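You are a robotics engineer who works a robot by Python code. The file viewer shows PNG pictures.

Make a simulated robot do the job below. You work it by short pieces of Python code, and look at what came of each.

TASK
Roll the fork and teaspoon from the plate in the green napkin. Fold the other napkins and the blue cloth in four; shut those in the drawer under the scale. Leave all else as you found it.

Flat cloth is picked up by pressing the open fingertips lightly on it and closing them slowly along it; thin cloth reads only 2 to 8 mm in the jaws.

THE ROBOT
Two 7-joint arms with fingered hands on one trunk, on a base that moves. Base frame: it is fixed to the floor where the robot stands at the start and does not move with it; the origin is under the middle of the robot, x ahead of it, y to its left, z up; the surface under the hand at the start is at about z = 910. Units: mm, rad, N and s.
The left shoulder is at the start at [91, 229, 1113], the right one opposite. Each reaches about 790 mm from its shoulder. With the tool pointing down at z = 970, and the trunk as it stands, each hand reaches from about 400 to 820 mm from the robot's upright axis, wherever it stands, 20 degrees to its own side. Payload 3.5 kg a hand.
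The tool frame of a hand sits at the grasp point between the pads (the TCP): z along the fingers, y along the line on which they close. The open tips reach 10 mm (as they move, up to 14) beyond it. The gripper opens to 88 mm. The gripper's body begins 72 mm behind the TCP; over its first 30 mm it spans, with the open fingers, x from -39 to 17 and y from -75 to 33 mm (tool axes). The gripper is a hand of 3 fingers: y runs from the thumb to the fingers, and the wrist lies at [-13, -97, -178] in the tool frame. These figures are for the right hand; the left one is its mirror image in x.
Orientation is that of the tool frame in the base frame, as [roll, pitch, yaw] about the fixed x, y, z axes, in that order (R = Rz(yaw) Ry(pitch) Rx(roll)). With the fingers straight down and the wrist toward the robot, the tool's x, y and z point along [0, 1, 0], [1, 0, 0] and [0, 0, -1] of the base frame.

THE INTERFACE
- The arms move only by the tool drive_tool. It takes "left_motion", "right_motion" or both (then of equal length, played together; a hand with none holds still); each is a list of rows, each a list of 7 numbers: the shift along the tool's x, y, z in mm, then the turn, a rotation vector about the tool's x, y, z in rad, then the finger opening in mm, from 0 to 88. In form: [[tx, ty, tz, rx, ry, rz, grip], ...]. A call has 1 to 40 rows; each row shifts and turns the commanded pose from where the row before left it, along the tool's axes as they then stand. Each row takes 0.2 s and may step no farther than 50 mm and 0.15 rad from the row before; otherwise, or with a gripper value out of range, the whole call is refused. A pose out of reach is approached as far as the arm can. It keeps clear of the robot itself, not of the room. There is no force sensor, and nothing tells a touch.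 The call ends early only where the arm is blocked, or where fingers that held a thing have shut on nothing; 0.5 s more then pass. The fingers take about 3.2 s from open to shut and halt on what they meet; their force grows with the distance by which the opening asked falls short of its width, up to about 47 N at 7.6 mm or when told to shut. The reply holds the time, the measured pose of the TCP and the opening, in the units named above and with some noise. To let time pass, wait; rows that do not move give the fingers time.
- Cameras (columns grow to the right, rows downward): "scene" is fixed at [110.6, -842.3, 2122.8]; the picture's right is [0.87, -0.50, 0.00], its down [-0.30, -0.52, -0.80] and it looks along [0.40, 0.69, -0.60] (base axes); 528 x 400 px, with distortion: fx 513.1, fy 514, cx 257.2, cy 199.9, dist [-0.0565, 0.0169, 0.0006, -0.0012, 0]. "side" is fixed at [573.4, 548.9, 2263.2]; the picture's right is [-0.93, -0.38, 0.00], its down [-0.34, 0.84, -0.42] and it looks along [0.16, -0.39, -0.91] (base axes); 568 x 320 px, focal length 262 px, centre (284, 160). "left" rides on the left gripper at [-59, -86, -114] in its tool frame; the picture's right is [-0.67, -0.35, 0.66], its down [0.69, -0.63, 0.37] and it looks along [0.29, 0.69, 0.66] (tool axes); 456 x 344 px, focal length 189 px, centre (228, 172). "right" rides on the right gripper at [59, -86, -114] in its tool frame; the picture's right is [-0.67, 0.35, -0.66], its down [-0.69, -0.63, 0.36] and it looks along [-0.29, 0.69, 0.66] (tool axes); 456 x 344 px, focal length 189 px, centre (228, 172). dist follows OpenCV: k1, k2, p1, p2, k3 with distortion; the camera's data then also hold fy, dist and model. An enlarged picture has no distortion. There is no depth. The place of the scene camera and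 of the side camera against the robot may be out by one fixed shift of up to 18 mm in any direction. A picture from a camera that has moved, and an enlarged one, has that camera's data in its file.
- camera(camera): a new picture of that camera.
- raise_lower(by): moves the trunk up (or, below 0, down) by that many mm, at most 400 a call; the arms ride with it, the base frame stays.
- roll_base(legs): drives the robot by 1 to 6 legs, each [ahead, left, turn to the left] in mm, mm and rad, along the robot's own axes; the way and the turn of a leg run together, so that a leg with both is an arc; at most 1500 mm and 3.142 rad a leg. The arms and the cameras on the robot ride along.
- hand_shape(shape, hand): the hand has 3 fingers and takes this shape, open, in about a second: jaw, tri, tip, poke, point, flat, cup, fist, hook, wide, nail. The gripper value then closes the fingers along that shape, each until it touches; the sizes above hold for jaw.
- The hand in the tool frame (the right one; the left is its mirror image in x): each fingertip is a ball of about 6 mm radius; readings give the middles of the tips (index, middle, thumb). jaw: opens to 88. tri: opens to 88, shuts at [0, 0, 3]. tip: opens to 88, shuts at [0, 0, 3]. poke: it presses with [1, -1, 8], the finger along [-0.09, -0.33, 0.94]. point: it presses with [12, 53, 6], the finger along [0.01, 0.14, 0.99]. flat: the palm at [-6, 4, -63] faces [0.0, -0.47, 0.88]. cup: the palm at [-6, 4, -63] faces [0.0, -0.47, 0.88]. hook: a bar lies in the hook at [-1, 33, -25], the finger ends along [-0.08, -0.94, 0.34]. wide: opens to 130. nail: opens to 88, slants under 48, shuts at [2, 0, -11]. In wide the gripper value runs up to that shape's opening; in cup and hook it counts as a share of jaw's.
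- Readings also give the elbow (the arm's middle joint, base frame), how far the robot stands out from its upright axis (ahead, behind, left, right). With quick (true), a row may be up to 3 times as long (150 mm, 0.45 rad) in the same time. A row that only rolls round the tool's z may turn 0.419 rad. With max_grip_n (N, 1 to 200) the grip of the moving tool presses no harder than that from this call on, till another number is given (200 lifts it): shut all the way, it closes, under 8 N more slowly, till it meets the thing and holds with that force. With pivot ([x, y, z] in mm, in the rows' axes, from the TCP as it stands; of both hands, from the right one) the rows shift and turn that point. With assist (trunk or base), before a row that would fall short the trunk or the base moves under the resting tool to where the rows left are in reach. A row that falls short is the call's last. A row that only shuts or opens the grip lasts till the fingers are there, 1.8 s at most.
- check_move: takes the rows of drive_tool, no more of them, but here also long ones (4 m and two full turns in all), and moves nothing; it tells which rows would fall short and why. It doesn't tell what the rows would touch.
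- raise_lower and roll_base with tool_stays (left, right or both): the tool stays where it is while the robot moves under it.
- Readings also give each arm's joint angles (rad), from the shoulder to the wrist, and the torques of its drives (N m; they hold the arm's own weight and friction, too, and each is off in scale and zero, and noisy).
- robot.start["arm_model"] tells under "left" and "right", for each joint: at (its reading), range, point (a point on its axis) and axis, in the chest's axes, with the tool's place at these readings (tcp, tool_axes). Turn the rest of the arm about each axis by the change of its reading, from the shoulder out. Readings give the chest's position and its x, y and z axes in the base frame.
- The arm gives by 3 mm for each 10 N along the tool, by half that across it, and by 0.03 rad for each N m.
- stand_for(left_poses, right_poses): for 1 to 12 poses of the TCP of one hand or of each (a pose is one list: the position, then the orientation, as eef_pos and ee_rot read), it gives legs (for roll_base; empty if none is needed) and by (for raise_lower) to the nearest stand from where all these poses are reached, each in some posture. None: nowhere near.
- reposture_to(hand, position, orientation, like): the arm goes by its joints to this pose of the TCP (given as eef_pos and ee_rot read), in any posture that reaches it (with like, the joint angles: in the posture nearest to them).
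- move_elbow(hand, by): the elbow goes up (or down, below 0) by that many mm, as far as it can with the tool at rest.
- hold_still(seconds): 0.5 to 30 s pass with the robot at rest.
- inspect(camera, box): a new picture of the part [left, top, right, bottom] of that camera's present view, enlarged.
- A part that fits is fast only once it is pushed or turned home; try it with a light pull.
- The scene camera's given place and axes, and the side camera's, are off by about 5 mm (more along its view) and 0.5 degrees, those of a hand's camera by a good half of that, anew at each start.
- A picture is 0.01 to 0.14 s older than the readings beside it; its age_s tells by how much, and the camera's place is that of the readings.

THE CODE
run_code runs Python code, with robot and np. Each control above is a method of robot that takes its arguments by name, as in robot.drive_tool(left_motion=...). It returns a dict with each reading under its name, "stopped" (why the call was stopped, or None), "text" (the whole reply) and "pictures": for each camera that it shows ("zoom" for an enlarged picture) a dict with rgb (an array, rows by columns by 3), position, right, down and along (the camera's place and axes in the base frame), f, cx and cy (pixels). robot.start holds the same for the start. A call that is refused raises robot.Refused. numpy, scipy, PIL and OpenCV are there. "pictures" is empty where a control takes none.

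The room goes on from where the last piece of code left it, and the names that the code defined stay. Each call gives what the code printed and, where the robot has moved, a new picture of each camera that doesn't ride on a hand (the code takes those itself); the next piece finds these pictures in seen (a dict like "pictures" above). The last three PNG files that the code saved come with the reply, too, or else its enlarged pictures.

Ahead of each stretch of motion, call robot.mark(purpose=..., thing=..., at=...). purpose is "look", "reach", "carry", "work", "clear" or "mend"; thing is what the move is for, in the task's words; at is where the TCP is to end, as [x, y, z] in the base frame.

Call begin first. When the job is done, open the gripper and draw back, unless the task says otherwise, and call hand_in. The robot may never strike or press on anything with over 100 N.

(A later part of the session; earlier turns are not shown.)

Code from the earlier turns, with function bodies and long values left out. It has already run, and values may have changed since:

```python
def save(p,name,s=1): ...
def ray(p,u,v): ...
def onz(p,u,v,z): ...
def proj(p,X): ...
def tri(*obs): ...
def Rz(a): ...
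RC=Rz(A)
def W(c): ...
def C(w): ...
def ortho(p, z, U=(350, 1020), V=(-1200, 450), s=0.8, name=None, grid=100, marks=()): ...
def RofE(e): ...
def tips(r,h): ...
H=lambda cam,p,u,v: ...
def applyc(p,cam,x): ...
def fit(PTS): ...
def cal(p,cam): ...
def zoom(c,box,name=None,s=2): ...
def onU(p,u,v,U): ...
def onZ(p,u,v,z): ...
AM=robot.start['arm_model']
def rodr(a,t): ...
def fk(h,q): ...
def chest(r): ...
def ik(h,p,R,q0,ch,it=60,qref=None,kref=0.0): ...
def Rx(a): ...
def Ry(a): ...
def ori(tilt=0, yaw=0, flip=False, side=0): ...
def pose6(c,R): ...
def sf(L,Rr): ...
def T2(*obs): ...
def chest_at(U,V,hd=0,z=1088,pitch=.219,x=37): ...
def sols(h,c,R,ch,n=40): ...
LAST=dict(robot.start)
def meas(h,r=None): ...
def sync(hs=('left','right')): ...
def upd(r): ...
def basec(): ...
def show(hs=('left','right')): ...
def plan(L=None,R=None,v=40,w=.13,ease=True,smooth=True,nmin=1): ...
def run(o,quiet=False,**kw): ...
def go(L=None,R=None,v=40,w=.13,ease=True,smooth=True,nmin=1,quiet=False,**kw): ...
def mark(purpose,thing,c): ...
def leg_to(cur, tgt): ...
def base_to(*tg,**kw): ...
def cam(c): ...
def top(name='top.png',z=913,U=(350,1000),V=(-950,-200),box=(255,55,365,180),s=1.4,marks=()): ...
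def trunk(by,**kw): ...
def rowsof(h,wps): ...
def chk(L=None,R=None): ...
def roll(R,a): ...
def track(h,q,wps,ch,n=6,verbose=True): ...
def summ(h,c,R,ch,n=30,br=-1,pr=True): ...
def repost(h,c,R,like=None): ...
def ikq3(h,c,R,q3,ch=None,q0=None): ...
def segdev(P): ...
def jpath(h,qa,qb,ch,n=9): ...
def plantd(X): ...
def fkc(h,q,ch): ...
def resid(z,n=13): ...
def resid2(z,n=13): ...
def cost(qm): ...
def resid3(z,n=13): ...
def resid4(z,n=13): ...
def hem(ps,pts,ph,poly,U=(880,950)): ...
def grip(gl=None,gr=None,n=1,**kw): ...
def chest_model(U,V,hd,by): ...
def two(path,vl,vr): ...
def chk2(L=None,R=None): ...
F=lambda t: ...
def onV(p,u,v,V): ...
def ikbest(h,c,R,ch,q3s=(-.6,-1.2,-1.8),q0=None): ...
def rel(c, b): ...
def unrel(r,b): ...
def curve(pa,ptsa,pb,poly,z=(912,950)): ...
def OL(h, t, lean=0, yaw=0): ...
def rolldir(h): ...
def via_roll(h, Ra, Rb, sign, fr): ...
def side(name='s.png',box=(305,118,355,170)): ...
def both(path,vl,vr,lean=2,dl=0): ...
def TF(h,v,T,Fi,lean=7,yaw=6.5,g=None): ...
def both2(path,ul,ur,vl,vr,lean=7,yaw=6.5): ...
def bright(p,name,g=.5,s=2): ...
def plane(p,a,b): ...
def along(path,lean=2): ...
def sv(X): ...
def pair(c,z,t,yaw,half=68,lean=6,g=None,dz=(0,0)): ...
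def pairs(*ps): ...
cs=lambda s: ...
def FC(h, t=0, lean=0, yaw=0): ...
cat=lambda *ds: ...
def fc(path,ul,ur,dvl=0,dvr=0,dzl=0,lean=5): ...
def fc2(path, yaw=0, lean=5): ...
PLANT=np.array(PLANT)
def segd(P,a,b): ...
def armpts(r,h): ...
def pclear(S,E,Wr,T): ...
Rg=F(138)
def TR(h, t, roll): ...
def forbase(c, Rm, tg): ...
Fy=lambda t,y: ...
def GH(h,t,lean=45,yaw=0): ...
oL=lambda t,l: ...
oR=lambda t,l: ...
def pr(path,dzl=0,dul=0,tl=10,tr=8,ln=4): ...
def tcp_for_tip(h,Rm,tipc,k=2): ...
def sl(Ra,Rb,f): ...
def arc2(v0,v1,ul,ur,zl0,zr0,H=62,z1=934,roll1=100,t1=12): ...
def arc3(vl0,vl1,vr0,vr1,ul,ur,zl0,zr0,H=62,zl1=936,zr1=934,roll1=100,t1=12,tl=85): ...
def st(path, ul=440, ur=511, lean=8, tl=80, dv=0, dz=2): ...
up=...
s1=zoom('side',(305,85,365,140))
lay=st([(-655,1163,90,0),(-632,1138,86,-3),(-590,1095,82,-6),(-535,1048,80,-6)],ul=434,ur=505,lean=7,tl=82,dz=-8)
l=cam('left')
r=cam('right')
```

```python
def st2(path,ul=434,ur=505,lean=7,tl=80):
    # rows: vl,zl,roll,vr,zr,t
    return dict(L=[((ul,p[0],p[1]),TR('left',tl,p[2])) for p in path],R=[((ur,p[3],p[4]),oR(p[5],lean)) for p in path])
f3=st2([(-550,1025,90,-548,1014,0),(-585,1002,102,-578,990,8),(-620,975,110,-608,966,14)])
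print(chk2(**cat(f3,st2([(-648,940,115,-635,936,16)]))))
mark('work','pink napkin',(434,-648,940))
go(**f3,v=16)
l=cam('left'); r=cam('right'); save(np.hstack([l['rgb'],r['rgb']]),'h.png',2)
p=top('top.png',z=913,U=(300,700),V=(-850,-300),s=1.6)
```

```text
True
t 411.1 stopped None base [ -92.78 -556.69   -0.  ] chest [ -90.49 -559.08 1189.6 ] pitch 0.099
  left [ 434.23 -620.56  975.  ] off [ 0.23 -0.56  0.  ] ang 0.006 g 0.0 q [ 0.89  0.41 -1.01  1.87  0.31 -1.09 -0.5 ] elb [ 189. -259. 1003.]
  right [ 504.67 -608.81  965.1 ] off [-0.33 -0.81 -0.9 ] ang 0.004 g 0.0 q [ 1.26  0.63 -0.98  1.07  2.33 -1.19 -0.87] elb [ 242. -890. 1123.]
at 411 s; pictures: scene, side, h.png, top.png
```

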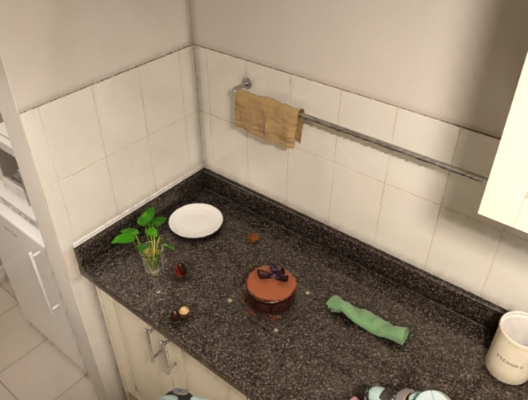

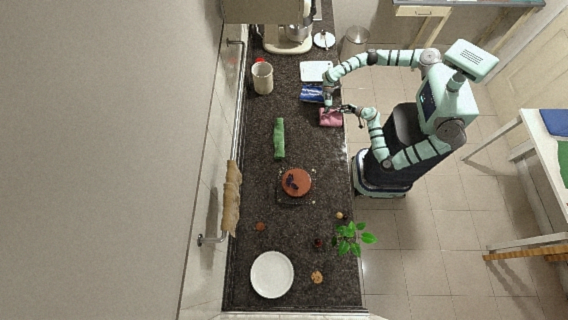

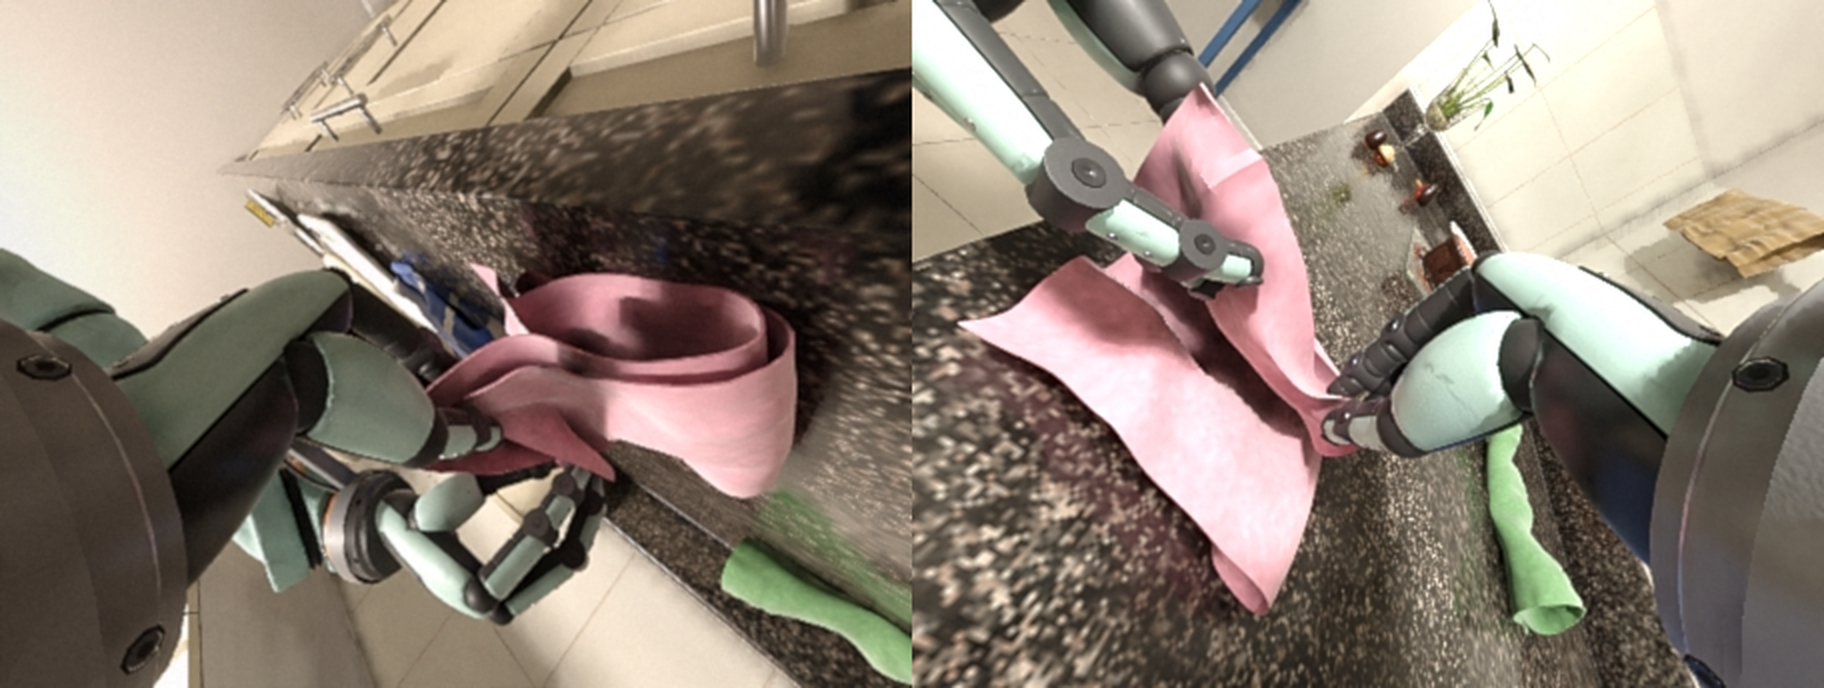

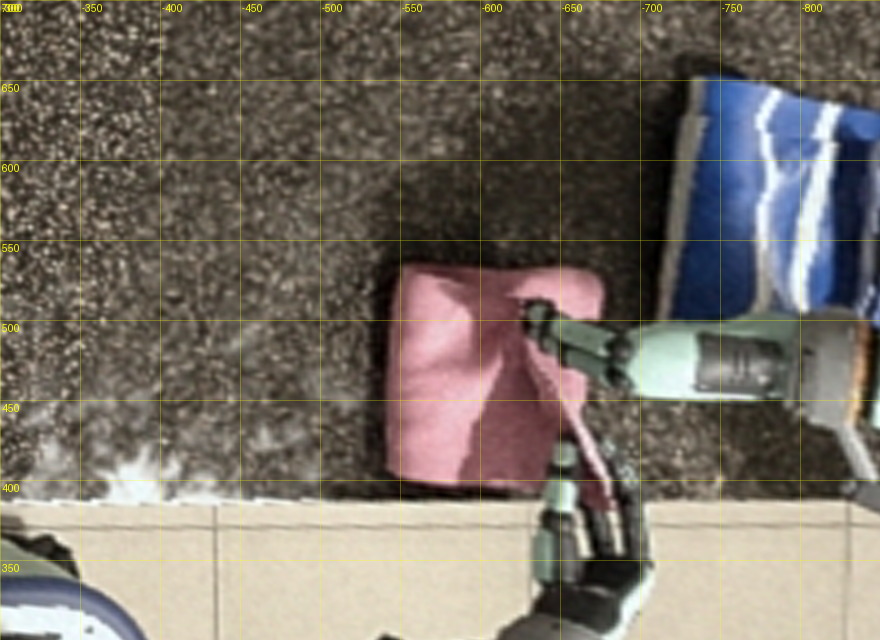

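```python
print(onZ(r,(957-912)/2,324/2,920),onZ(r,(1262-912)/2,613/2,918),onZ(r,(1212-912)/2,560/2,913), T2((r,(957-912)/2,324/2),(l,471/2,265/2)))
f4=st2([(-637,958,108,-626,950,15),(-644,943,104,-637,938,16)],ul=438,ur=508)
go(**f4,v=12)
l=cam('left'); r=cam('right'); save(np.hstack([l['rgb'],r['rgb']]),'h.png',2)
p=top('top.png',z=918,U=(350,600),V=(-750,-450),s=3,box=(305,85,355,135))
```

```text
[ 405.21 -650.09  920.  ] [ 530.21 -665.6   918.  ] [ 506.06 -658.59  913.  ] (array([ 408.07, -652.16,  925.85]), [1.8, 1.8])
t 412.6 stopped None base [ -92.78 -556.69   -0.  ] chest [ -90.5  -559.39 1189.6 ] pitch 0.099
  left [ 437.71 -645.16  942.1 ] off [-0.29 -1.16 -0.9 ] ang 0.006 g 0.0 q [ 0.82  0.31 -1.02  1.73  0.09 -0.93 -0.44] elb [ 171. -284.  978.]
  right [ 507.72 -637.86  936.9 ] off [-0.28 -0.86 -1.1 ] ang 0.006 g 0.0 q [ 1.18  0.64 -0.92  1.01  2.37 -1.23 -0.98] elb [ 234. -897. 1104.]
at 413 s; pictures: scene, side, h.png, top.png
```

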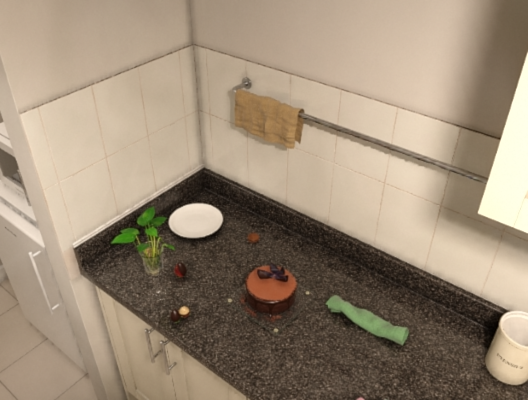

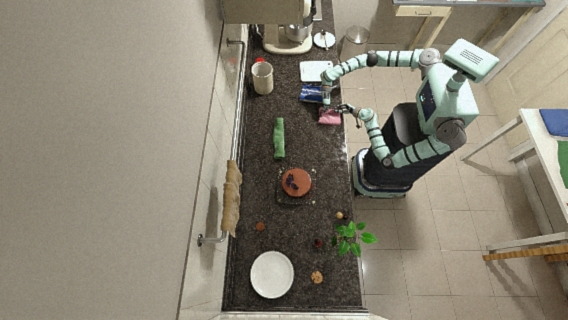

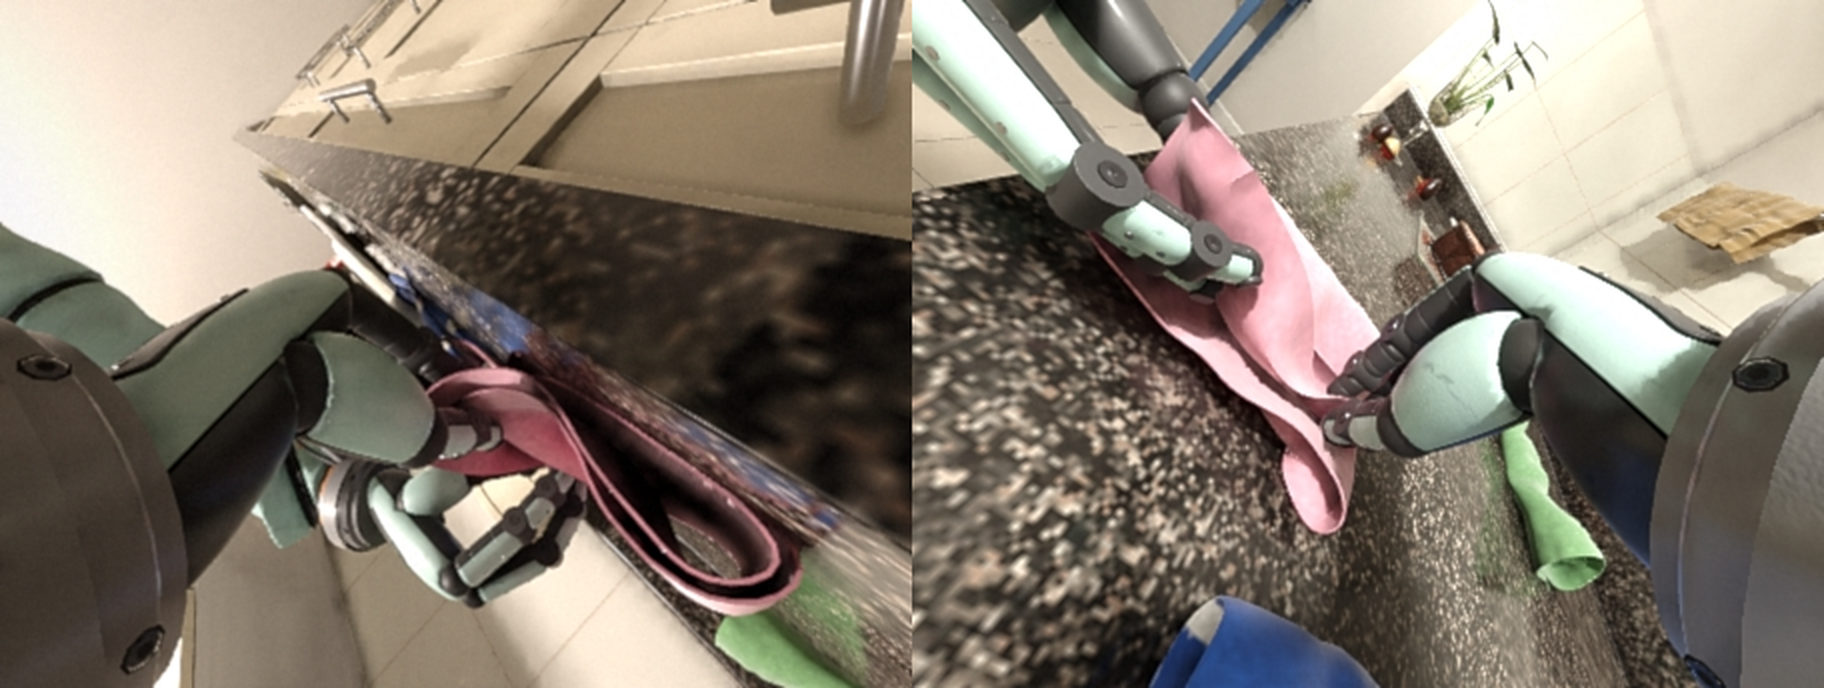

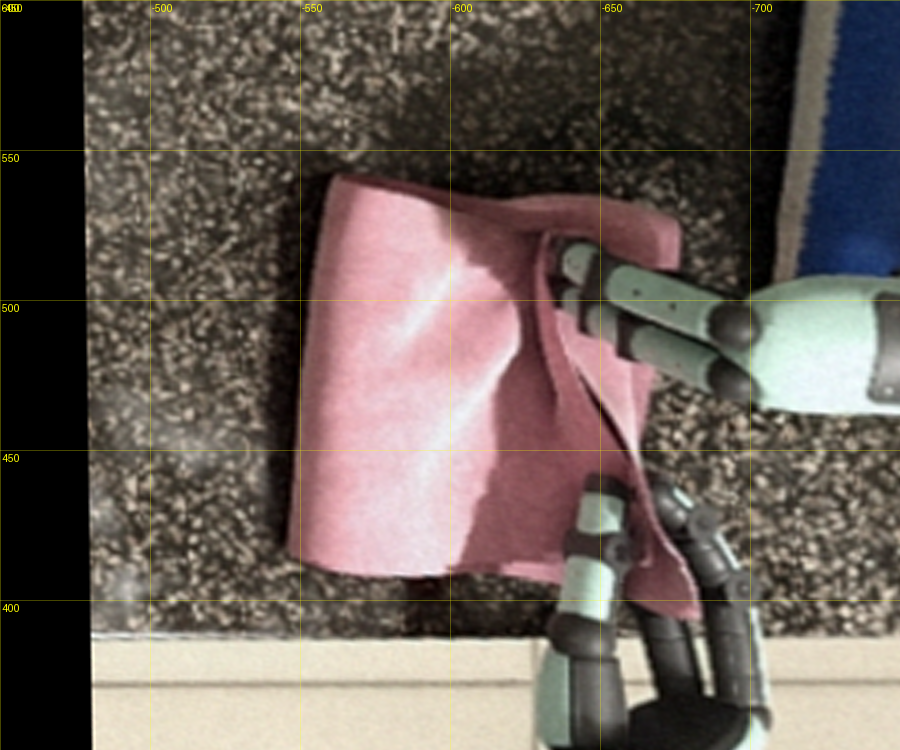

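```python
mark('clear','pink napkin',(380,-645,965))
go(L=[((438,-643,944),TR('left',80,100),30)],R=[((508,-637,939),oR(14,7),30)],nmin=6,quiet=True,max_grip_n=10)
go(L=[((420,-644,956),TR('left',80,100),36)],R=[((506,-640,962),oR(12,7),36)],v=10)
l=cam('left'); r=cam('right'); save(np.hstack([l['rgb'],r['rgb']]),'h.png',2)
p=top('top.png',z=918,U=(350,600),V=(-750,-450),s=3,box=(305,85,355,135))
```

```text
t 415.4 stopped None base [ -92.78 -556.69   -0.  ] chest [ -90.59 -559.36 1189.6 ] pitch 0.099
  left [ 420.64 -645.22  955.7 ] off [ 0.64 -1.22 -0.3 ] ang 0.002 g 34.8 q [ 0.76  0.3  -1.    1.81  0.04 -0.96 -0.41] elb [ 159. -283.  966.]
  right [ 505.55 -640.99  961.  ] off [-0.45 -0.99 -1.  ] ang 0.004 g 34.8 q [ 1.24  0.68 -0.96  1.08  2.33 -1.25 -0.87] elb [ 237. -905. 1123.]
at 415 s; pictures: scene, side, h.png, top.png
```

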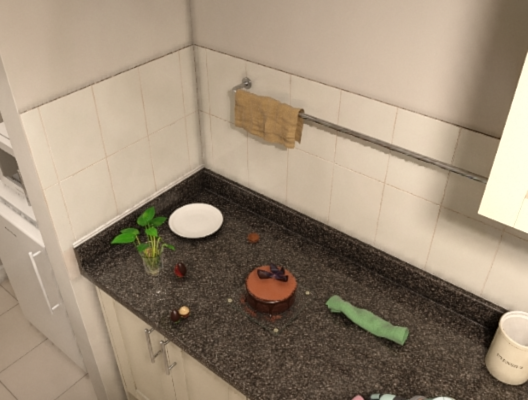

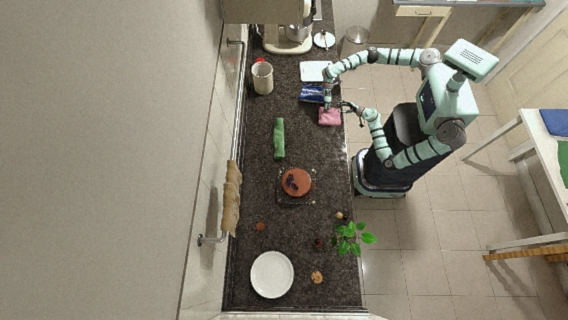

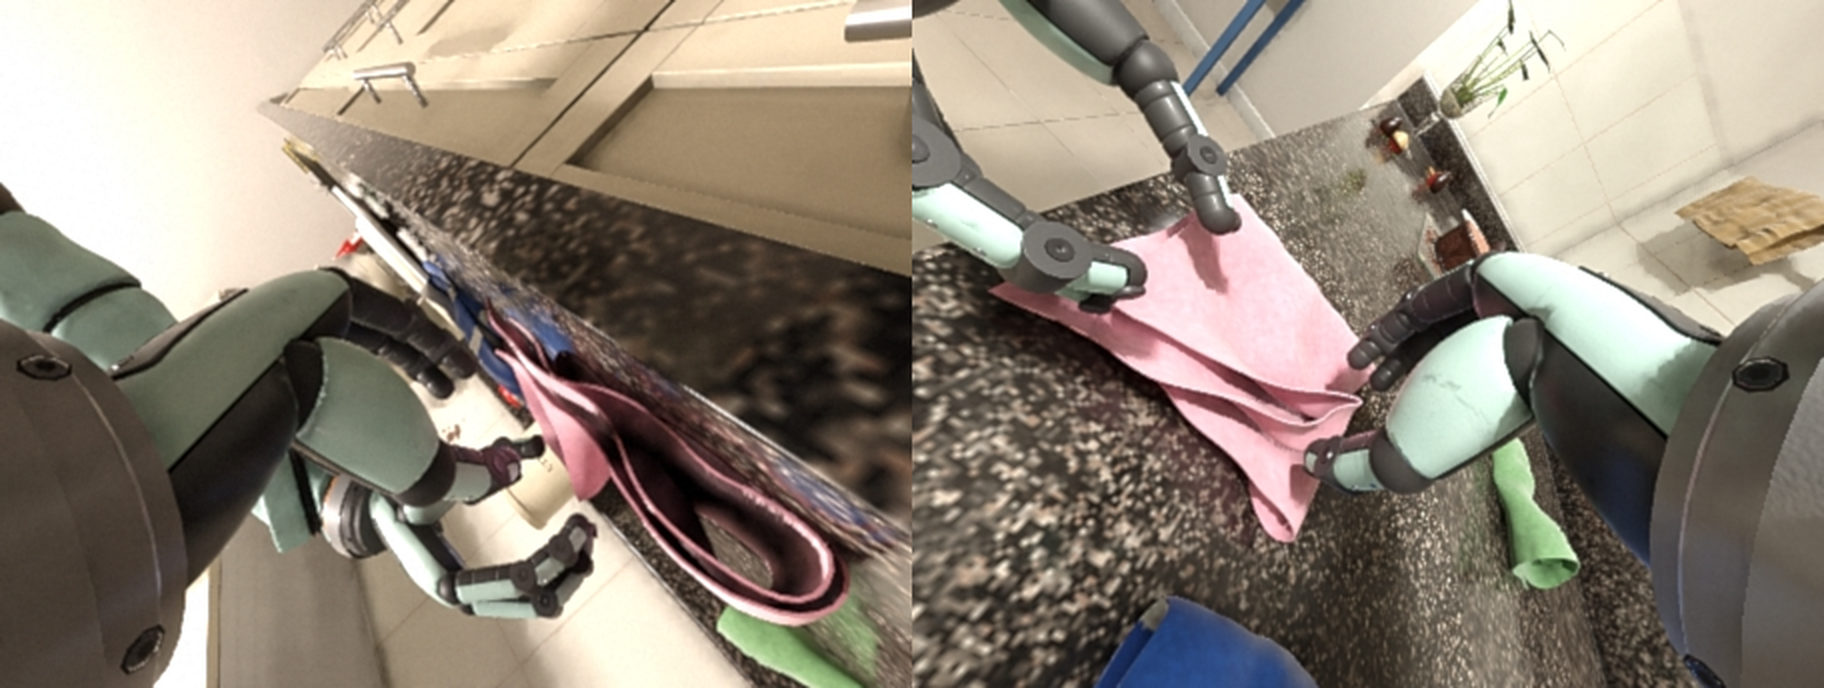

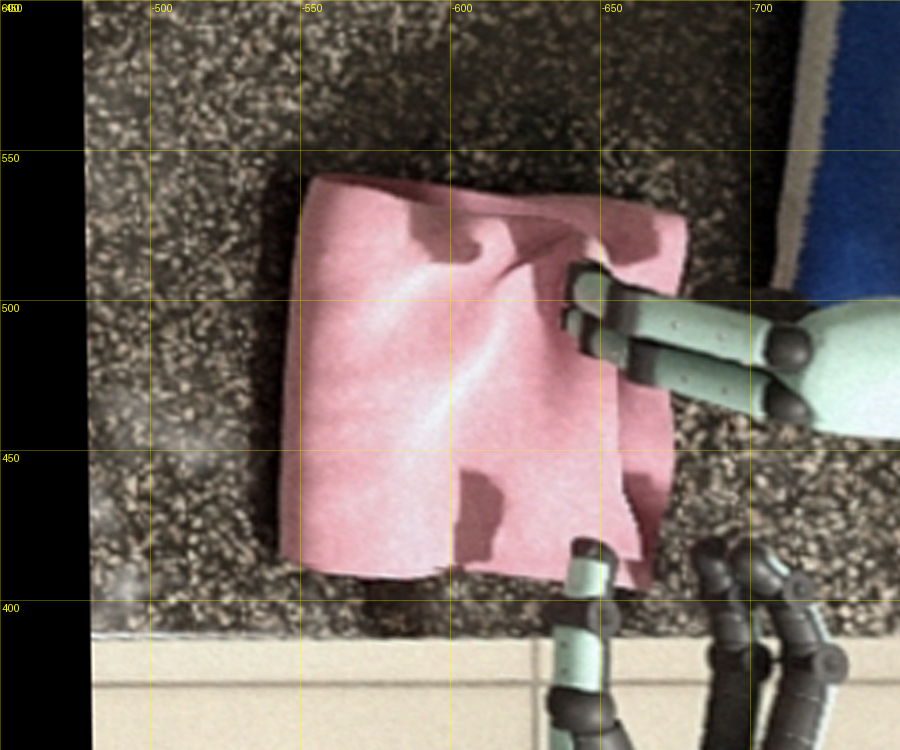

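```python
print(PLANT); print(C(Rg[:,2]) if 'Rg' in globals() else None, np.round(RC.T@Rg,2) if 'Rg' in globals() else None)
print(LAST['trunk travel left (down, up)'],LAST['stands out'])
p=zoom('scene',(220,75,320,160),'s.png')
```

```text
[[ 515.18  141.34 1223.02]
 [ 533.61  112.13 1183.29]
 [ 362.57  155.62 1178.44]
 [ 435.59  216.67 1143.43]
 [ 461.93   76.59 1178.48]
 [ 399.13   78.4  1163.72]
 [ 515.95   75.33 1089.57]
 [ 424.86  136.32 1171.82]
 [ 452.72  164.35 1143.84]
 [ 471.76  126.39 1209.37]
 [ 491.76  161.92 1169.87]
 [ 514.43  214.   1147.63]]
[0.67 0.   0.74] [[-0.    0.74  0.67]
 [-1.   -0.    0.  ]
 [ 0.   -0.67  0.74]]
[-266.0, 189.0] [640.0, 250.0, 330.0, 420.0]
at 415 s; pictures: s.png
```

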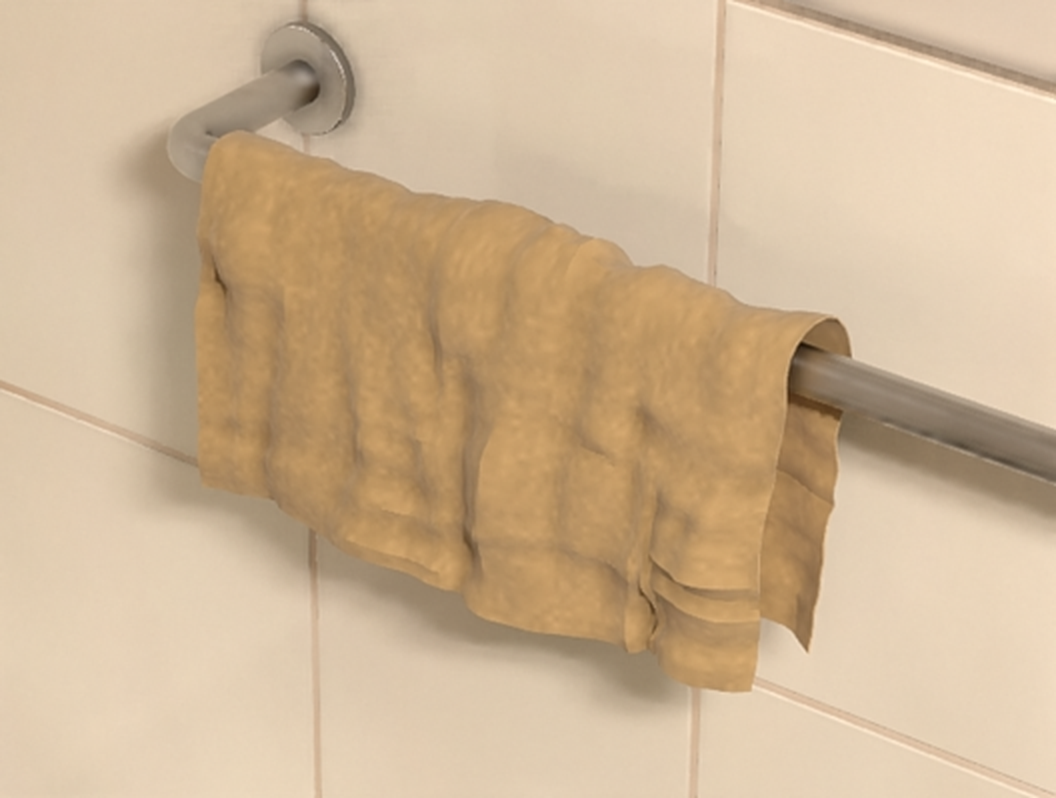

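```python
print(np.round(AM['left']['range'],2)); print(np.round(AM['right']['range'],2))
def swivel(h,c,Rm,ch,n=60,seed=0):
    rg=np.random.default_rng(seed); lim=np.array(AM[h]['range']); out=[]
    for k in range(n):
        q0_=lim[:,0]+rg.random(7)*(lim[:,1]-lim[:,0])
        q,ep,er,P=ik(h,W(c),Rm,q0_,ch,it=80)
        if ep<2 and er<.02:
            Pc=C(P); mm=min((q-lim[:,0]).min(),(lim[:,1]-q).min())
            out.append((round(Pc[3][2]),Pc[3].round(),q.round(2),round(mm,2),pclear(Pc[1],Pc[3],Pc[5],np.array(c,float))))
    out.sort(key=lambda t:t[0]); last=-99
    for o in out:
        if o[0]-last>14: print('   ',o[1:]); last=o[0]
for by in (100,150,200):
    for nm,c,Rm in (('grasp',(908,148,1328),F(136)),('pre',(886,148,1287),F(136))):
        print(by,nm); swivel('left',c,Rm,chest_model(107,20,0,by))
```

```text
[[-1.15  2.97]
 [-0.4   2.57]
 [-2.57  2.57]
 [ 0.03  2.51]
 [-2.86  2.86]
 [-2.86  2.86]
 [-3.    3.  ]]
[[-1.15  2.97]
 [-0.4   2.57]
 [-2.57  2.57]
 [ 0.03  2.51]
 [-2.86  2.86]
 [-2.86  2.86]
 [-3.    3.  ]]
100 grasp
    (array([ 451.,  166., 1158.]), array([ 1.51, -0.05,  0.55,  0.77, -0.49, -0.39, -2.83]), np.float64(0.17), -65)
    (array([ 443.,  138., 1174.]), array([ 1.61, -0.16,  0.95,  0.77, -0.44, -0.29,  2.98]), np.float64(0.02), -63)
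    (array([ 467.,  258., 1189.]), array([ 1.52,  0.38, -0.63,  0.77, -0.15, -0.65, -1.78]), np.float64(0.74), -11)
    (array([ 432.,  111., 1221.]), array([ 1.85, -0.22,  1.67,  0.78,  0.12, -0.22,  1.77]), np.float64(0.18), -48)
    (array([ 430.,  109., 1243.]), array([ 1.95, -0.2 ,  1.96,  0.78,  0.4 , -0.24,  1.25]), np.float64(0.2), -33)
    (array([ 463.,  273., 1259.]), array([ 1.79,  0.54, -1.48,  0.78,  0.17, -0.72, -1.17]), np.float64(0.75), 29)
    (array([ 428.,  121., 1284.]), array([ 2.11, -0.08,  2.49,  0.77,  0.66, -0.35,  0.57]), np.float64(0.08), -12)
    (array([ 452.,  243., 1309.]), array([ 2.02,  0.47, -2.17,  0.78,  0.39, -0.68, -0.7 ]), np.float64(0.39), 29)
100 pre
    (array([ 440.,  188., 1100.]), array([ 1.29, -0.01,  0.23,  1.  , -0.39, -0.51, -2.6 ]), np.float64(0.39), -31)
    (array([ 427.,  130., 1119.]), array([ 1.42, -0.24,  0.77,  1.01, -0.29, -0.37,  2.98]), np.float64(0.02), -42)
    (array([ 460.,  282., 1145.]), array([ 1.37,  0.41, -0.62,  1.01, -0.18, -0.76, -1.73]), np.float64(0.82), -35)
    (array([ 417.,   92., 1160.]), array([ 1.64, -0.35,  1.32,  1.02,  0.09, -0.31,  2.13]), np.float64(0.05), -65)
    (array([ 415.,   85., 1176.]), array([ 1.72, -0.37,  1.49,  1.02,  0.23, -0.32,  1.86]), np.float64(0.04), -55)
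    (array([ 412.,   77., 1212.]), array([ 1.89, -0.35,  1.88,  1.02, -2.84,  0.37, -1.98]), np.float64(0.02), -33)
    (array([ 411.,   78., 1234.]), array([ 1.98, -0.32,  2.08,  1.01,  0.57, -0.41,  1.12]), np.float64(0.09), -28)
    (array([ 460.,  302., 1252.]), array([ 1.74,  0.62, -1.55,  1.02,  2.82,  0.9 ,  1.67]), np.float64(0.05), 30)
    (array([ 414.,   94., 1281.]), array([ 2.15, -0.18,  2.55,  1.  , -2.74,  0.54, -2.74]), np.float64(0.02), -21)
    (array([ 450.,  261., 1314.]), array([ 2.03,  0.53, -2.19,  1.01,  0.36, -0.89, -0.54]), np.float64(0.37), 22)
    (array([ 441.,  222., 1334.]), array([ 2.15,  0.4 , -2.55,  1.  ,  0.47, -0.85, -0.27]), np.float64(0.02), 14)
150 grasp
    (array([ 445.,  210., 1200.]), array([ 1.39,  0.12, -0.01,  0.64, -0.68, -0.39, -2.06]), np.float64(0.52), -23)
    (array([ 431.,  143., 1220.]), array([ 1.56, -0.17,  1.12,  0.65, -0.25, -0.1 ,  2.56]), np.float64(0.23), -59)
    (array([ 429.,  134., 1236.]), array([ 1.65, -0.19,  1.41,  0.65,  0.51, -0.11,  1.56]), np.float64(0.21), -47)
    (array([ 428.,  127., 1256.]), array([ 1.75, -0.19,  1.75,  0.66,  0.87, -0.19,  0.95]), np.float64(0.21), -32)
    (array([ 427.,  127., 1272.]), array([ 1.83, -0.17,  2.01,  0.65,  0.94, -0.26,  0.69]), np.float64(0.23), -21)
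    (array([ 429.,  136., 1300.]), array([ 1.94, -0.08,  2.47,  0.65,  0.9 , -0.38,  0.36]), np.float64(0.09), -3)
    (array([ 449.,  231., 1320.]), array([ 1.87,  0.38, -2.18,  0.65,  0.3 , -0.68, -0.6 ]), np.float64(0.38), 30)
150 pre
    (array([ 428.,  210., 1142.]), array([ 1.21,  0.05,  0.04,  0.88, -0.63, -0.43, -2.2 ]), np.float64(0.46), -63)
    (array([ 414.,  141., 1157.]), array([ 1.32, -0.22,  0.76,  0.89, -0.34, -0.2 ,  2.98]), np.float64(0.02), -65)
    (array([ 444.,  273., 1182.]), array([ 1.3 ,  0.36, -0.67,  0.89, -0.39, -0.68, -1.54]), np.float64(0.76), -19)
    (array([ 408.,  104., 1200.]), array([ 1.55, -0.34,  1.39,  0.9 ,  0.61, -0.23,  1.54]), np.float64(0.06), -54)
    (array([ 452.,  291., 1247.]), array([ 1.53,  0.52, -1.32,  0.9 ,  2.61,  0.83,  1.66]), np.float64(0.25), 23)
    (array([ 453.,  288., 1267.]), array([ 1.61,  0.53, -1.52,  0.9 , -0.01, -0.86, -0.91]), np.float64(0.86), 24)
    (array([ 416.,  108., 1299.]), array([ 1.98, -0.17,  2.55,  0.88, -2.6 ,  0.58, -2.9 ]), np.float64(0.02), -17)
    (array([ 449.,  252., 1324.]), array([ 1.86,  0.45, -2.17,  0.89,  0.27, -0.9 , -0.47]), np.float64(0.4), 22)
    (array([ 442.,  216., 1342.]), array([ 1.98,  0.33, -2.55,  0.88,  0.43, -0.87, -0.22]), np.float64(0.02), 17)
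200 grasp
    (array([ 433.,  193., 1271.]), array([ 1.43,  0.04,  0.28,  0.32, -1.87, -0.24, -1.19]), np.float64(0.28), -12)
    (array([ 431.,  174., 1291.]), array([ 1.62, -0.06,  1.89,  0.33,  1.78, -0.28, -0.07]), np.float64(0.29), -6)
    (array([ 438.,  201., 1306.]), array([ 1.67,  0.2 , -2.29,  0.32,  0.24, -0.55, -0.51]), np.float64(0.27), 11)
200 pre
    (array([ 420.,  221., 1201.]), array([ 1.18,  0.11, -0.17,  0.67, -1.05, -0.39, -1.58]), np.float64(0.51), -21)
    (array([ 405.,  142., 1220.]), array([ 1.35, -0.24,  1.07,  0.69,  1.67, -0.1 ,  0.68]), np.float64(0.16), -68)
    (array([ 406.,  129., 1241.]), array([ 1.46, -0.27,  1.44,  0.69,  1.44, -0.23,  0.67]), np.float64(0.13), -54)
    (array([ 438.,  263., 1265.]), array([ 1.41,  0.38, -1.27,  0.69, -0.35, -0.73, -0.93]), np.float64(0.65), 8)
    (array([ 412.,  125., 1289.]), array([ 1.7 , -0.22,  2.19,  0.69,  1.15, -0.49,  0.46]), np.float64(0.18), -26)
    (array([ 418.,  134., 1310.]), array([ 1.78, -0.14,  2.55,  0.68,  1.  , -0.6 ,  0.33]), np.float64(0.02), -14)
    (array([ 440.,  224., 1331.]), array([ 1.73,  0.3 , -2.33,  0.68,  0.26, -0.85, -0.33]), np.float64(0.24), 14)
at 415 s; pictures: none, as the robot has not moved
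```

```python
for V_,by in ((80,100),(110,100),(110,130)):
    for nm,c,Rm in (('grasp',(908,148,1328),F(136)),('pre',(886,148,1287),F(136))):
        print(V_,by,nm); swivel('left',c,Rm,chest_model(107,V_,0,by),n=80)
print('right'); swivel('right',(908,-48,1328),F(136),chest_model(107,110,0,100))
```

```text
80 100 grasp
    (array([ 458.,  239., 1191.]), array([ 1.59,  0.08, -0.12,  0.55, -0.62, -0.53, -1.94]), np.float64(0.49), -17)
    (array([ 437.,  181., 1206.]), array([ 1.75, -0.19,  1.19,  0.56, -1.49, -0.16, -2.53]), np.float64(0.21), -43)
    (array([ 433.,  173., 1223.]), array([ 1.85, -0.21,  1.56,  0.56,  1.01,  0.05,  0.83]), np.float64(0.19), -46)
    (array([ 463.,  272., 1239.]), array([ 1.76,  0.32, -1.23,  0.56,  2.84,  0.69,  1.45]), np.float64(0.02), 24)
    (array([ 461.,  270., 1255.]), array([ 1.83,  0.33, -1.51,  0.56,  0.21, -0.7 , -1.19]), np.float64(0.52), 26)
    (array([ 431.,  180., 1270.]), array([ 2.07, -0.1 ,  2.55,  0.55, -1.9 ,  0.27,  2.76]), np.float64(0.02), -17)
    (array([ 450.,  246., 1288.]), array([ 2.02,  0.26, -2.29,  0.55, -2.84,  0.63,  2.02]), np.float64(0.02), 22)
80 100 pre
    (array([ 444.,  234., 1121.]), array([ 1.37, -0.02,  0.05,  0.85, -0.63, -0.57, -2.18]), np.float64(0.38), -62)
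    (array([ 456.,  271., 1136.]), array([ 1.39,  0.15, -0.34,  0.85,  2.34,  0.71,  0.91]), np.float64(0.52), -45)
    (array([ 414.,  150., 1156.]), array([ 1.61, -0.36,  1.12,  0.87, -0.69, -0.18,  2.98]), np.float64(0.02), -53)
    (array([ 466.,  307., 1182.]), array([ 1.53,  0.36, -0.91,  0.86,  2.57,  0.85,  1.24]), np.float64(0.29), -4)
    (array([ 468.,  313., 1212.]), array([ 1.64,  0.42, -1.21,  0.87,  0.03, -0.9 , -1.25]), np.float64(0.82), 15)
    (array([ 405.,  129., 1227.]), array([ 1.97, -0.36,  2.04,  0.87,  0.93, -0.24,  0.71]), np.float64(0.04), -59)
    (array([ 466.,  311., 1242.]), array([ 1.75,  0.45, -1.49,  0.87,  0.17, -0.92, -1.06]), np.float64(0.83), 30)
    (array([ 408.,  138., 1262.]), array([ 2.11, -0.26,  2.46,  0.86, -2.33,  0.38, -2.98]), np.float64(0.02), -44)
    (array([ 449.,  266., 1305.]), array([ 2.05,  0.34, -2.28,  0.86,  0.53, -0.87, -0.57]), np.float64(0.29), 22)
110 100 grasp
    (array([ 446.,  234., 1237.]), array([ 1.79, -0.07,  0.89,  0.22,  1.  ,  0.34,  1.34]), np.float64(0.19), -2)
110 100 pre
    (array([ 445.,  251., 1139.]), array([ 1.44, -0.04,  0.  ,  0.74, -0.75, -0.59, -2.  ]), np.float64(0.36), -54)
    (array([ 457.,  283., 1155.]), array([ 1.47,  0.12, -0.44,  0.74,  2.3 ,  0.73,  1.04]), np.float64(0.52), -31)
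    (array([ 414.,  175., 1170.]), array([ 1.67, -0.37,  1.19,  0.75, -1.45, -0.13, -2.61]), np.float64(0.04), -54)
    (array([ 465.,  306., 1189.]), array([ 1.58,  0.27, -0.92,  0.75,  2.54,  0.85,  1.28]), np.float64(0.32), -1)
    (array([ 407.,  161., 1206.]), array([ 1.87, -0.38,  1.76,  0.76, -1.61,  0.08, -2.98]), np.float64(0.02), -56)
    (array([ 465.,  311., 1226.]), array([ 1.72,  0.34, -1.35,  0.75,  0.1 , -0.9 , -1.16]), np.float64(0.72), 21)
    (array([ 461.,  303., 1258.]), array([ 1.86,  0.34, -1.73,  0.76,  0.31, -0.91, -0.94]), np.float64(0.72), 31)
    (array([ 452.,  279., 1286.]), array([ 2.  ,  0.28, -2.16,  0.75,  0.54, -0.87, -0.7 ]), np.float64(0.41), 23)
110 130 grasp
110 130 pre
    (array([ 429.,  233., 1166.]), array([ 1.41, -0.14,  0.26,  0.65, -1.15, -0.43, -1.93]), np.float64(0.26), -45)
    (array([ 447.,  278., 1182.]), array([ 1.44,  0.1 , -0.5 ,  0.65, -0.58, -0.68, -1.57]), np.float64(0.5), -17)
    (array([ 452.,  290., 1197.]), array([ 1.49,  0.17, -0.76,  0.65, -0.39, -0.76, -1.42]), np.float64(0.58), -4)
    (array([ 455.,  296., 1212.]), array([ 1.55,  0.22, -0.99,  0.65,  2.49,  0.8 ,  1.43]), np.float64(0.38), 7)
    (array([ 457.,  299., 1234.]), array([ 1.63,  0.27, -1.28,  0.66,  2.65,  0.85,  1.57]), np.float64(0.21), 21)
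    (array([ 457.,  298., 1249.]), array([ 1.7 ,  0.28, -1.5 ,  0.66,  2.78,  0.87,  1.67]), np.float64(0.09), 27)
    (array([ 455.,  292., 1265.]), array([ 1.77,  0.28, -1.73,  0.66,  0.23, -0.87, -0.89]), np.float64(0.62), 25)
    (array([ 448.,  273., 1288.]), array([ 1.9 ,  0.23, -2.14,  0.65,  0.47, -0.85, -0.68]), np.float64(0.43), 20)
right
    (array([ 455.,  -60., 1148.]), array([ 1.45,  0.02,  0.44,  0.82, -0.31, -0.43, -2.87]), np.float64(0.14), 67)
    (array([ 446.,  -22., 1166.]), array([ 1.57, -0.12,  0.91,  0.83, -0.24, -0.35,  2.85]), np.float64(0.15), 28)
    (array([ 442.,   -7., 1181.]), array([ 1.65, -0.17,  1.16,  0.83,  2.84,  0.32, -0.8 ]), np.float64(0.02), 13)
    (array([ 466., -159., 1196.]), array([ 1.53,  0.49, -0.77,  0.83,  2.75,  0.65,  1.1 ]), np.float64(0.11), 147)
    (array([ 436.,   10., 1213.]), array([ 1.81, -0.2 ,  1.59,  0.84,  0.11, -0.3 ,  1.88]), np.float64(0.2), 7)
    (array([ 464., -170., 1230.]), array([ 1.65,  0.58, -1.15,  0.83,  2.84,  0.68,  1.39]), np.float64(0.02), 157)
    (array([ 432.,   12., 1252.]), array([ 1.98, -0.16,  2.05,  0.83,  0.37, -0.34,  1.25]), np.float64(0.24), 29)
    (array([ 430.,    5., 1277.]), array([ 2.07, -0.1 ,  2.34,  0.83,  0.48, -0.38,  0.9 ]), np.float64(0.22), 53)
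    (array([ 430.,   -4., 1294.]), array([ 2.12, -0.03,  2.55,  0.83, -2.83,  0.42, -2.68]), np.float64(0.02), 70)
    (array([ 451., -140., 1310.]), array([ 2.  ,  0.55, -2.12,  0.83,  0.31, -0.68, -0.69]), np.float64(0.45), 157)
    (array([ 443., -105., 1330.]), array([ 2.13,  0.43, -2.55,  0.83,  0.41, -0.64, -0.37]), np.float64(0.02), 147)
at 415 s; pictures: none, as the robot has not moved
```

```python
bc=basec(); TB=(107,50,0)
cL,_=forbase((865,148,1372),F(120),TB); cR,_=forbase((865,-48,1372),F(120),TB); print(cL,cR)
raise_=dict(L=[((425,-620,1010),TR('left',82,108),40),((500,-520,1180),TR('left',100,150),40),(cL,F(120),40)],
            R=[((508,-648,1020),TR('right',18,96),40),((560,-660,1190),TR('right',72,145),40),(cR,F(120),40)])
ch=chest(LAST)
for h,k in (('left','L'),('right','R')):
    print(track(h,LAST[h+'_joint angles'],raise_[k],ch)[1:])
print(chk2(**raise_))
swivel('left',(865,148,1372),F(120),chest_model(107,50,0,100))
for c,t in (((886,148,1287),130),((908,148,1328),130)):
    print(c); swivel('left',c,F(t),chest_model(107,50,0,100))
```

```text
[ 665.32 -459.45 1372.  ] [ 665.12 -655.45 1372.  ]
   left [ 425 -620 1010] [ 0.89  0.4  -0.96  1.95  0.32 -1.15 -0.5 ] err 0 0.00 elb [ 189. -262. 1002.] wr [ 255. -532. 1076.]
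   left [ 500 -520 1180] [ 1.37  0.73 -0.94  1.94  0.9  -1.51 -1.01] err 0 0.00 elb [ 245. -212. 1165.] wr [ 309. -483. 1238.]
   left [ 665. -459. 1372.] [ 1.8   0.6  -1.06  1.03  0.76 -1.1  -1.78] err 0 0.00 elb [ 260. -290. 1276.] wr [ 463. -472. 1367.]
(np.float64(0.28465340413000134), np.float64(0.5215123300512823))
   right [ 508 -648 1020] [ 1.4   0.76 -1.04  1.24  2.15 -1.28 -0.76] err 0 0.00 elb [ 244. -913. 1173.] wr [ 475. -743. 1196.]
   right [ 560 -660 1190] [ 1.62  0.85 -1.01  1.46  1.7  -1.37 -1.37] err 0 0.00 elb [ 241. -917. 1245.] wr [ 418. -705. 1327.]
   right [ 665. -655. 1372.] [ 1.86  0.6  -1.19  1.01  0.81 -1.06 -1.72] err 0 0.00 elb [ 256. -828. 1290.] wr [ 463. -643. 1367.]
(np.float64(0.19271265047321118), np.float64(0.5671908285643155))
True
    (array([ 460.,  222., 1182.]), array([1.55, 0.1 , 0.06, 1.  , 2.6 , 1.17, 0.05]), np.float64(0.27), -31)
    (array([ 429.,  135., 1200.]), array([ 1.72, -0.24,  0.87,  1.01, -0.42, -0.96, -2.98]), np.float64(0.02), -51)
    (array([ 467.,  290., 1224.]), array([ 1.62,  0.42, -0.57,  1.  ,  0.5 , -1.18, -2.04]), np.float64(0.82), 34)
    (array([ 406.,  102., 1241.]), array([ 1.95, -0.34,  1.43,  1.01, -0.7 , -0.75,  2.98]), np.float64(0.02), -14)
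    (array([ 451.,  319., 1301.]), array([ 1.88,  0.62, -1.27,  1.02,  0.83, -1.03, -1.68]), np.float64(0.98), 76)
    (array([ 380.,  100., 1328.]), array([ 2.34, -0.23,  2.33,  1.01,  1.88,  0.36, -0.87]), np.float64(0.17), 54)
    (array([ 377.,  111., 1349.]), array([ 2.41, -0.15,  2.55,  1.  , -1.15, -0.25,  2.28]), np.float64(0.02), 66)
    (array([ 425.,  297., 1368.]), array([ 2.18,  0.62, -1.93,  1.01,  1.05, -0.78, -1.41]), np.float64(0.64), 94)
(886, 148, 1287)
    (array([ 437.,  187., 1116.]), array([ 1.37, -0.11,  0.36,  0.97, -0.39, -0.63, -2.69]), np.float64(0.29), -46)
    (array([ 457.,  263., 1132.]), array([ 1.36,  0.22, -0.31,  0.97, -0.13, -0.82, -2.1 ]), np.float64(0.62), -49)
    (array([ 418.,  128., 1148.]), array([ 1.56, -0.33,  1.  ,  0.99, -0.48, -0.44,  2.98]), np.float64(0.02), -54)
    (array([ 464.,  297., 1166.]), array([ 1.45,  0.39, -0.7 ,  0.98,  0.04, -0.88, -1.77]), np.float64(0.79), -13)
    (array([ 466.,  313., 1203.]), array([ 1.57,  0.5 , -1.03,  0.99,  2.84,  0.91,  1.14]), np.float64(0.02), 14)
    (array([ 404.,   97., 1218.]), array([ 1.93, -0.38,  1.83,  0.99, -0.08, -0.28,  1.88]), np.float64(0.02), -45)
    (array([ 403.,   97., 1239.]), array([ 2.02, -0.35,  2.05,  0.99,  0.13, -0.27,  1.51]), np.float64(0.05), -35)
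    (array([ 403.,  100., 1259.]), array([ 2.1 , -0.3 ,  2.26,  0.98,  0.33, -0.29,  1.14]), np.float64(0.1), -29)
    (array([ 403.,  105., 1274.]), array([ 2.15, -0.26,  2.4 ,  0.98, -2.84,  0.31, -2.39]), np.float64(0.02), -23)
    (array([ 445.,  268., 1326.]), array([ 2.09,  0.47, -2.22,  0.98,  0.56, -0.8 , -0.7 ]), np.float64(0.35), 31)
    (array([ 435.,  233., 1342.]), array([ 2.19,  0.35, -2.55,  0.98,  0.64, -0.72, -0.46]), np.float64(0.02), 25)
(908, 148, 1328)
    (array([ 454.,  199., 1174.]), array([ 1.54, -0.01,  0.33,  0.71, -0.43, -0.59, -2.56]), np.float64(0.39), -38)
    (array([ 465.,  250., 1189.]), array([ 1.55,  0.24, -0.37,  0.72, -0.08, -0.72, -2.08]), np.float64(0.64), -13)
    (array([ 467.,  266., 1206.]), array([ 1.59,  0.33, -0.65,  0.72,  0.06, -0.74, -1.89]), np.float64(0.69), 8)
    (array([ 463.,  281., 1262.]), array([ 1.81,  0.47, -1.39,  0.73,  0.39, -0.73, -1.43]), np.float64(0.69), 36)
    (array([ 460.,  277., 1279.]), array([ 1.88,  0.47, -1.6 ,  0.73,  0.47, -0.71, -1.3 ]), np.float64(0.69), 38)
    (array([ 422.,  145., 1294.]), array([ 2.15, -0.09,  2.55,  0.72, -2.56,  0.16, -2.8 ]), np.float64(0.02), -1)
    (array([ 449.,  253., 1313.]), array([ 2.05,  0.41, -2.15,  0.72,  0.66, -0.62, -0.98]), np.float64(0.42), 40)
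at 415 s; pictures: scene, side
```

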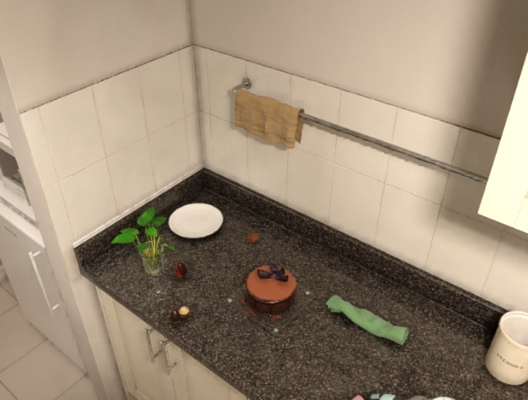

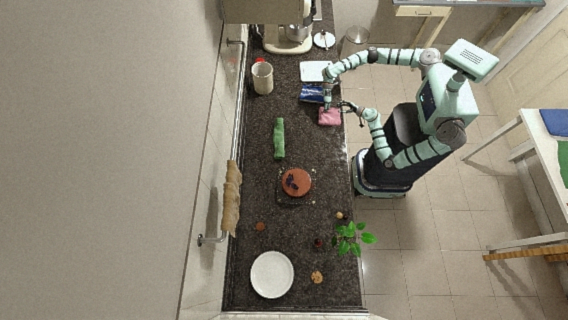

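```python
mark('reach','tan napkin',(908,148,1328))
go(**raise_,v=42,w=.14)
p=top('top.png',z=920,U=(350,700),V=(-900,-450),s=2.4,box=(290,75,355,135))
l=cam('left'); r=cam('right'); save(np.hstack([l['rgb'],r['rgb']]),'h.png',2)
def predict(tg,h='left',r=None):
    r=r or LAST; cur=basec(); Rr_=Rz(tg[2]-cur[2])
    return [Rr_@(np.array(x)-[cur[0],cur[1],0])+[tg[0],tg[1],0] for x in armpts(r,h)]
for f in np.linspace(0,1,11):
    tg_=np.array(basec())*(1-f)+np.array(TB)*f
    print(tg_.round(),pclear(*predict(tg_)),pclear(*predict(tg_,'right')),predict(tg_)[1].round())
```

```text
t 420.4 stopped None base [ -92.78 -556.69   -0.  ] chest [ -89.75 -558.83 1189.9 ] pitch 0.100
  left [ 666.42 -461.98 1371.3 ] off [ 1.11 -2.52 -0.7 ] ang 0.004 g 38.9 q [ 1.8   0.59 -1.05  1.04  0.75 -1.12 -1.78] elb [ 259. -290. 1276.]
  right [ 665.08 -657.27 1371.5 ] off [-0.04 -1.82 -0.5 ] ang 0.001 g 38.6 q [ 1.86  0.63 -1.19  1.05  0.81 -1.08 -1.7 ] elb [ 254. -833. 1293.]
[ -93. -557.   -0.] 336 677 [ 261. -290. 1276.]
[ -73. -496.   -0.] 275 618 [ 281. -230. 1276.]
[ -53. -435.   -0.] 216 561 [ 301. -169. 1276.]
[ -33. -375.   -0.] 158 505 [ 321. -108. 1276.]
[ -13. -314.   -0.] 105 451 [ 341.  -48. 1276.]
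[   7. -253.   -0.] 62 400 [ 361.   13. 1276.]
[  27. -193.   -0.] 40 351 [ 381.   74. 1276.]
[  47. -132.   -0.] 18 308 [ 401.  134. 1276.]
[ 67. -71.  -0.] 14 270 [ 421.  195. 1276.]
[ 87. -11.  -0.] 28 230 [ 441.  256. 1276.]
[107.  50.   0.] 66 196 [ 461.  317. 1276.]
at 420 s; pictures: scene, side, top.png, h.png
```

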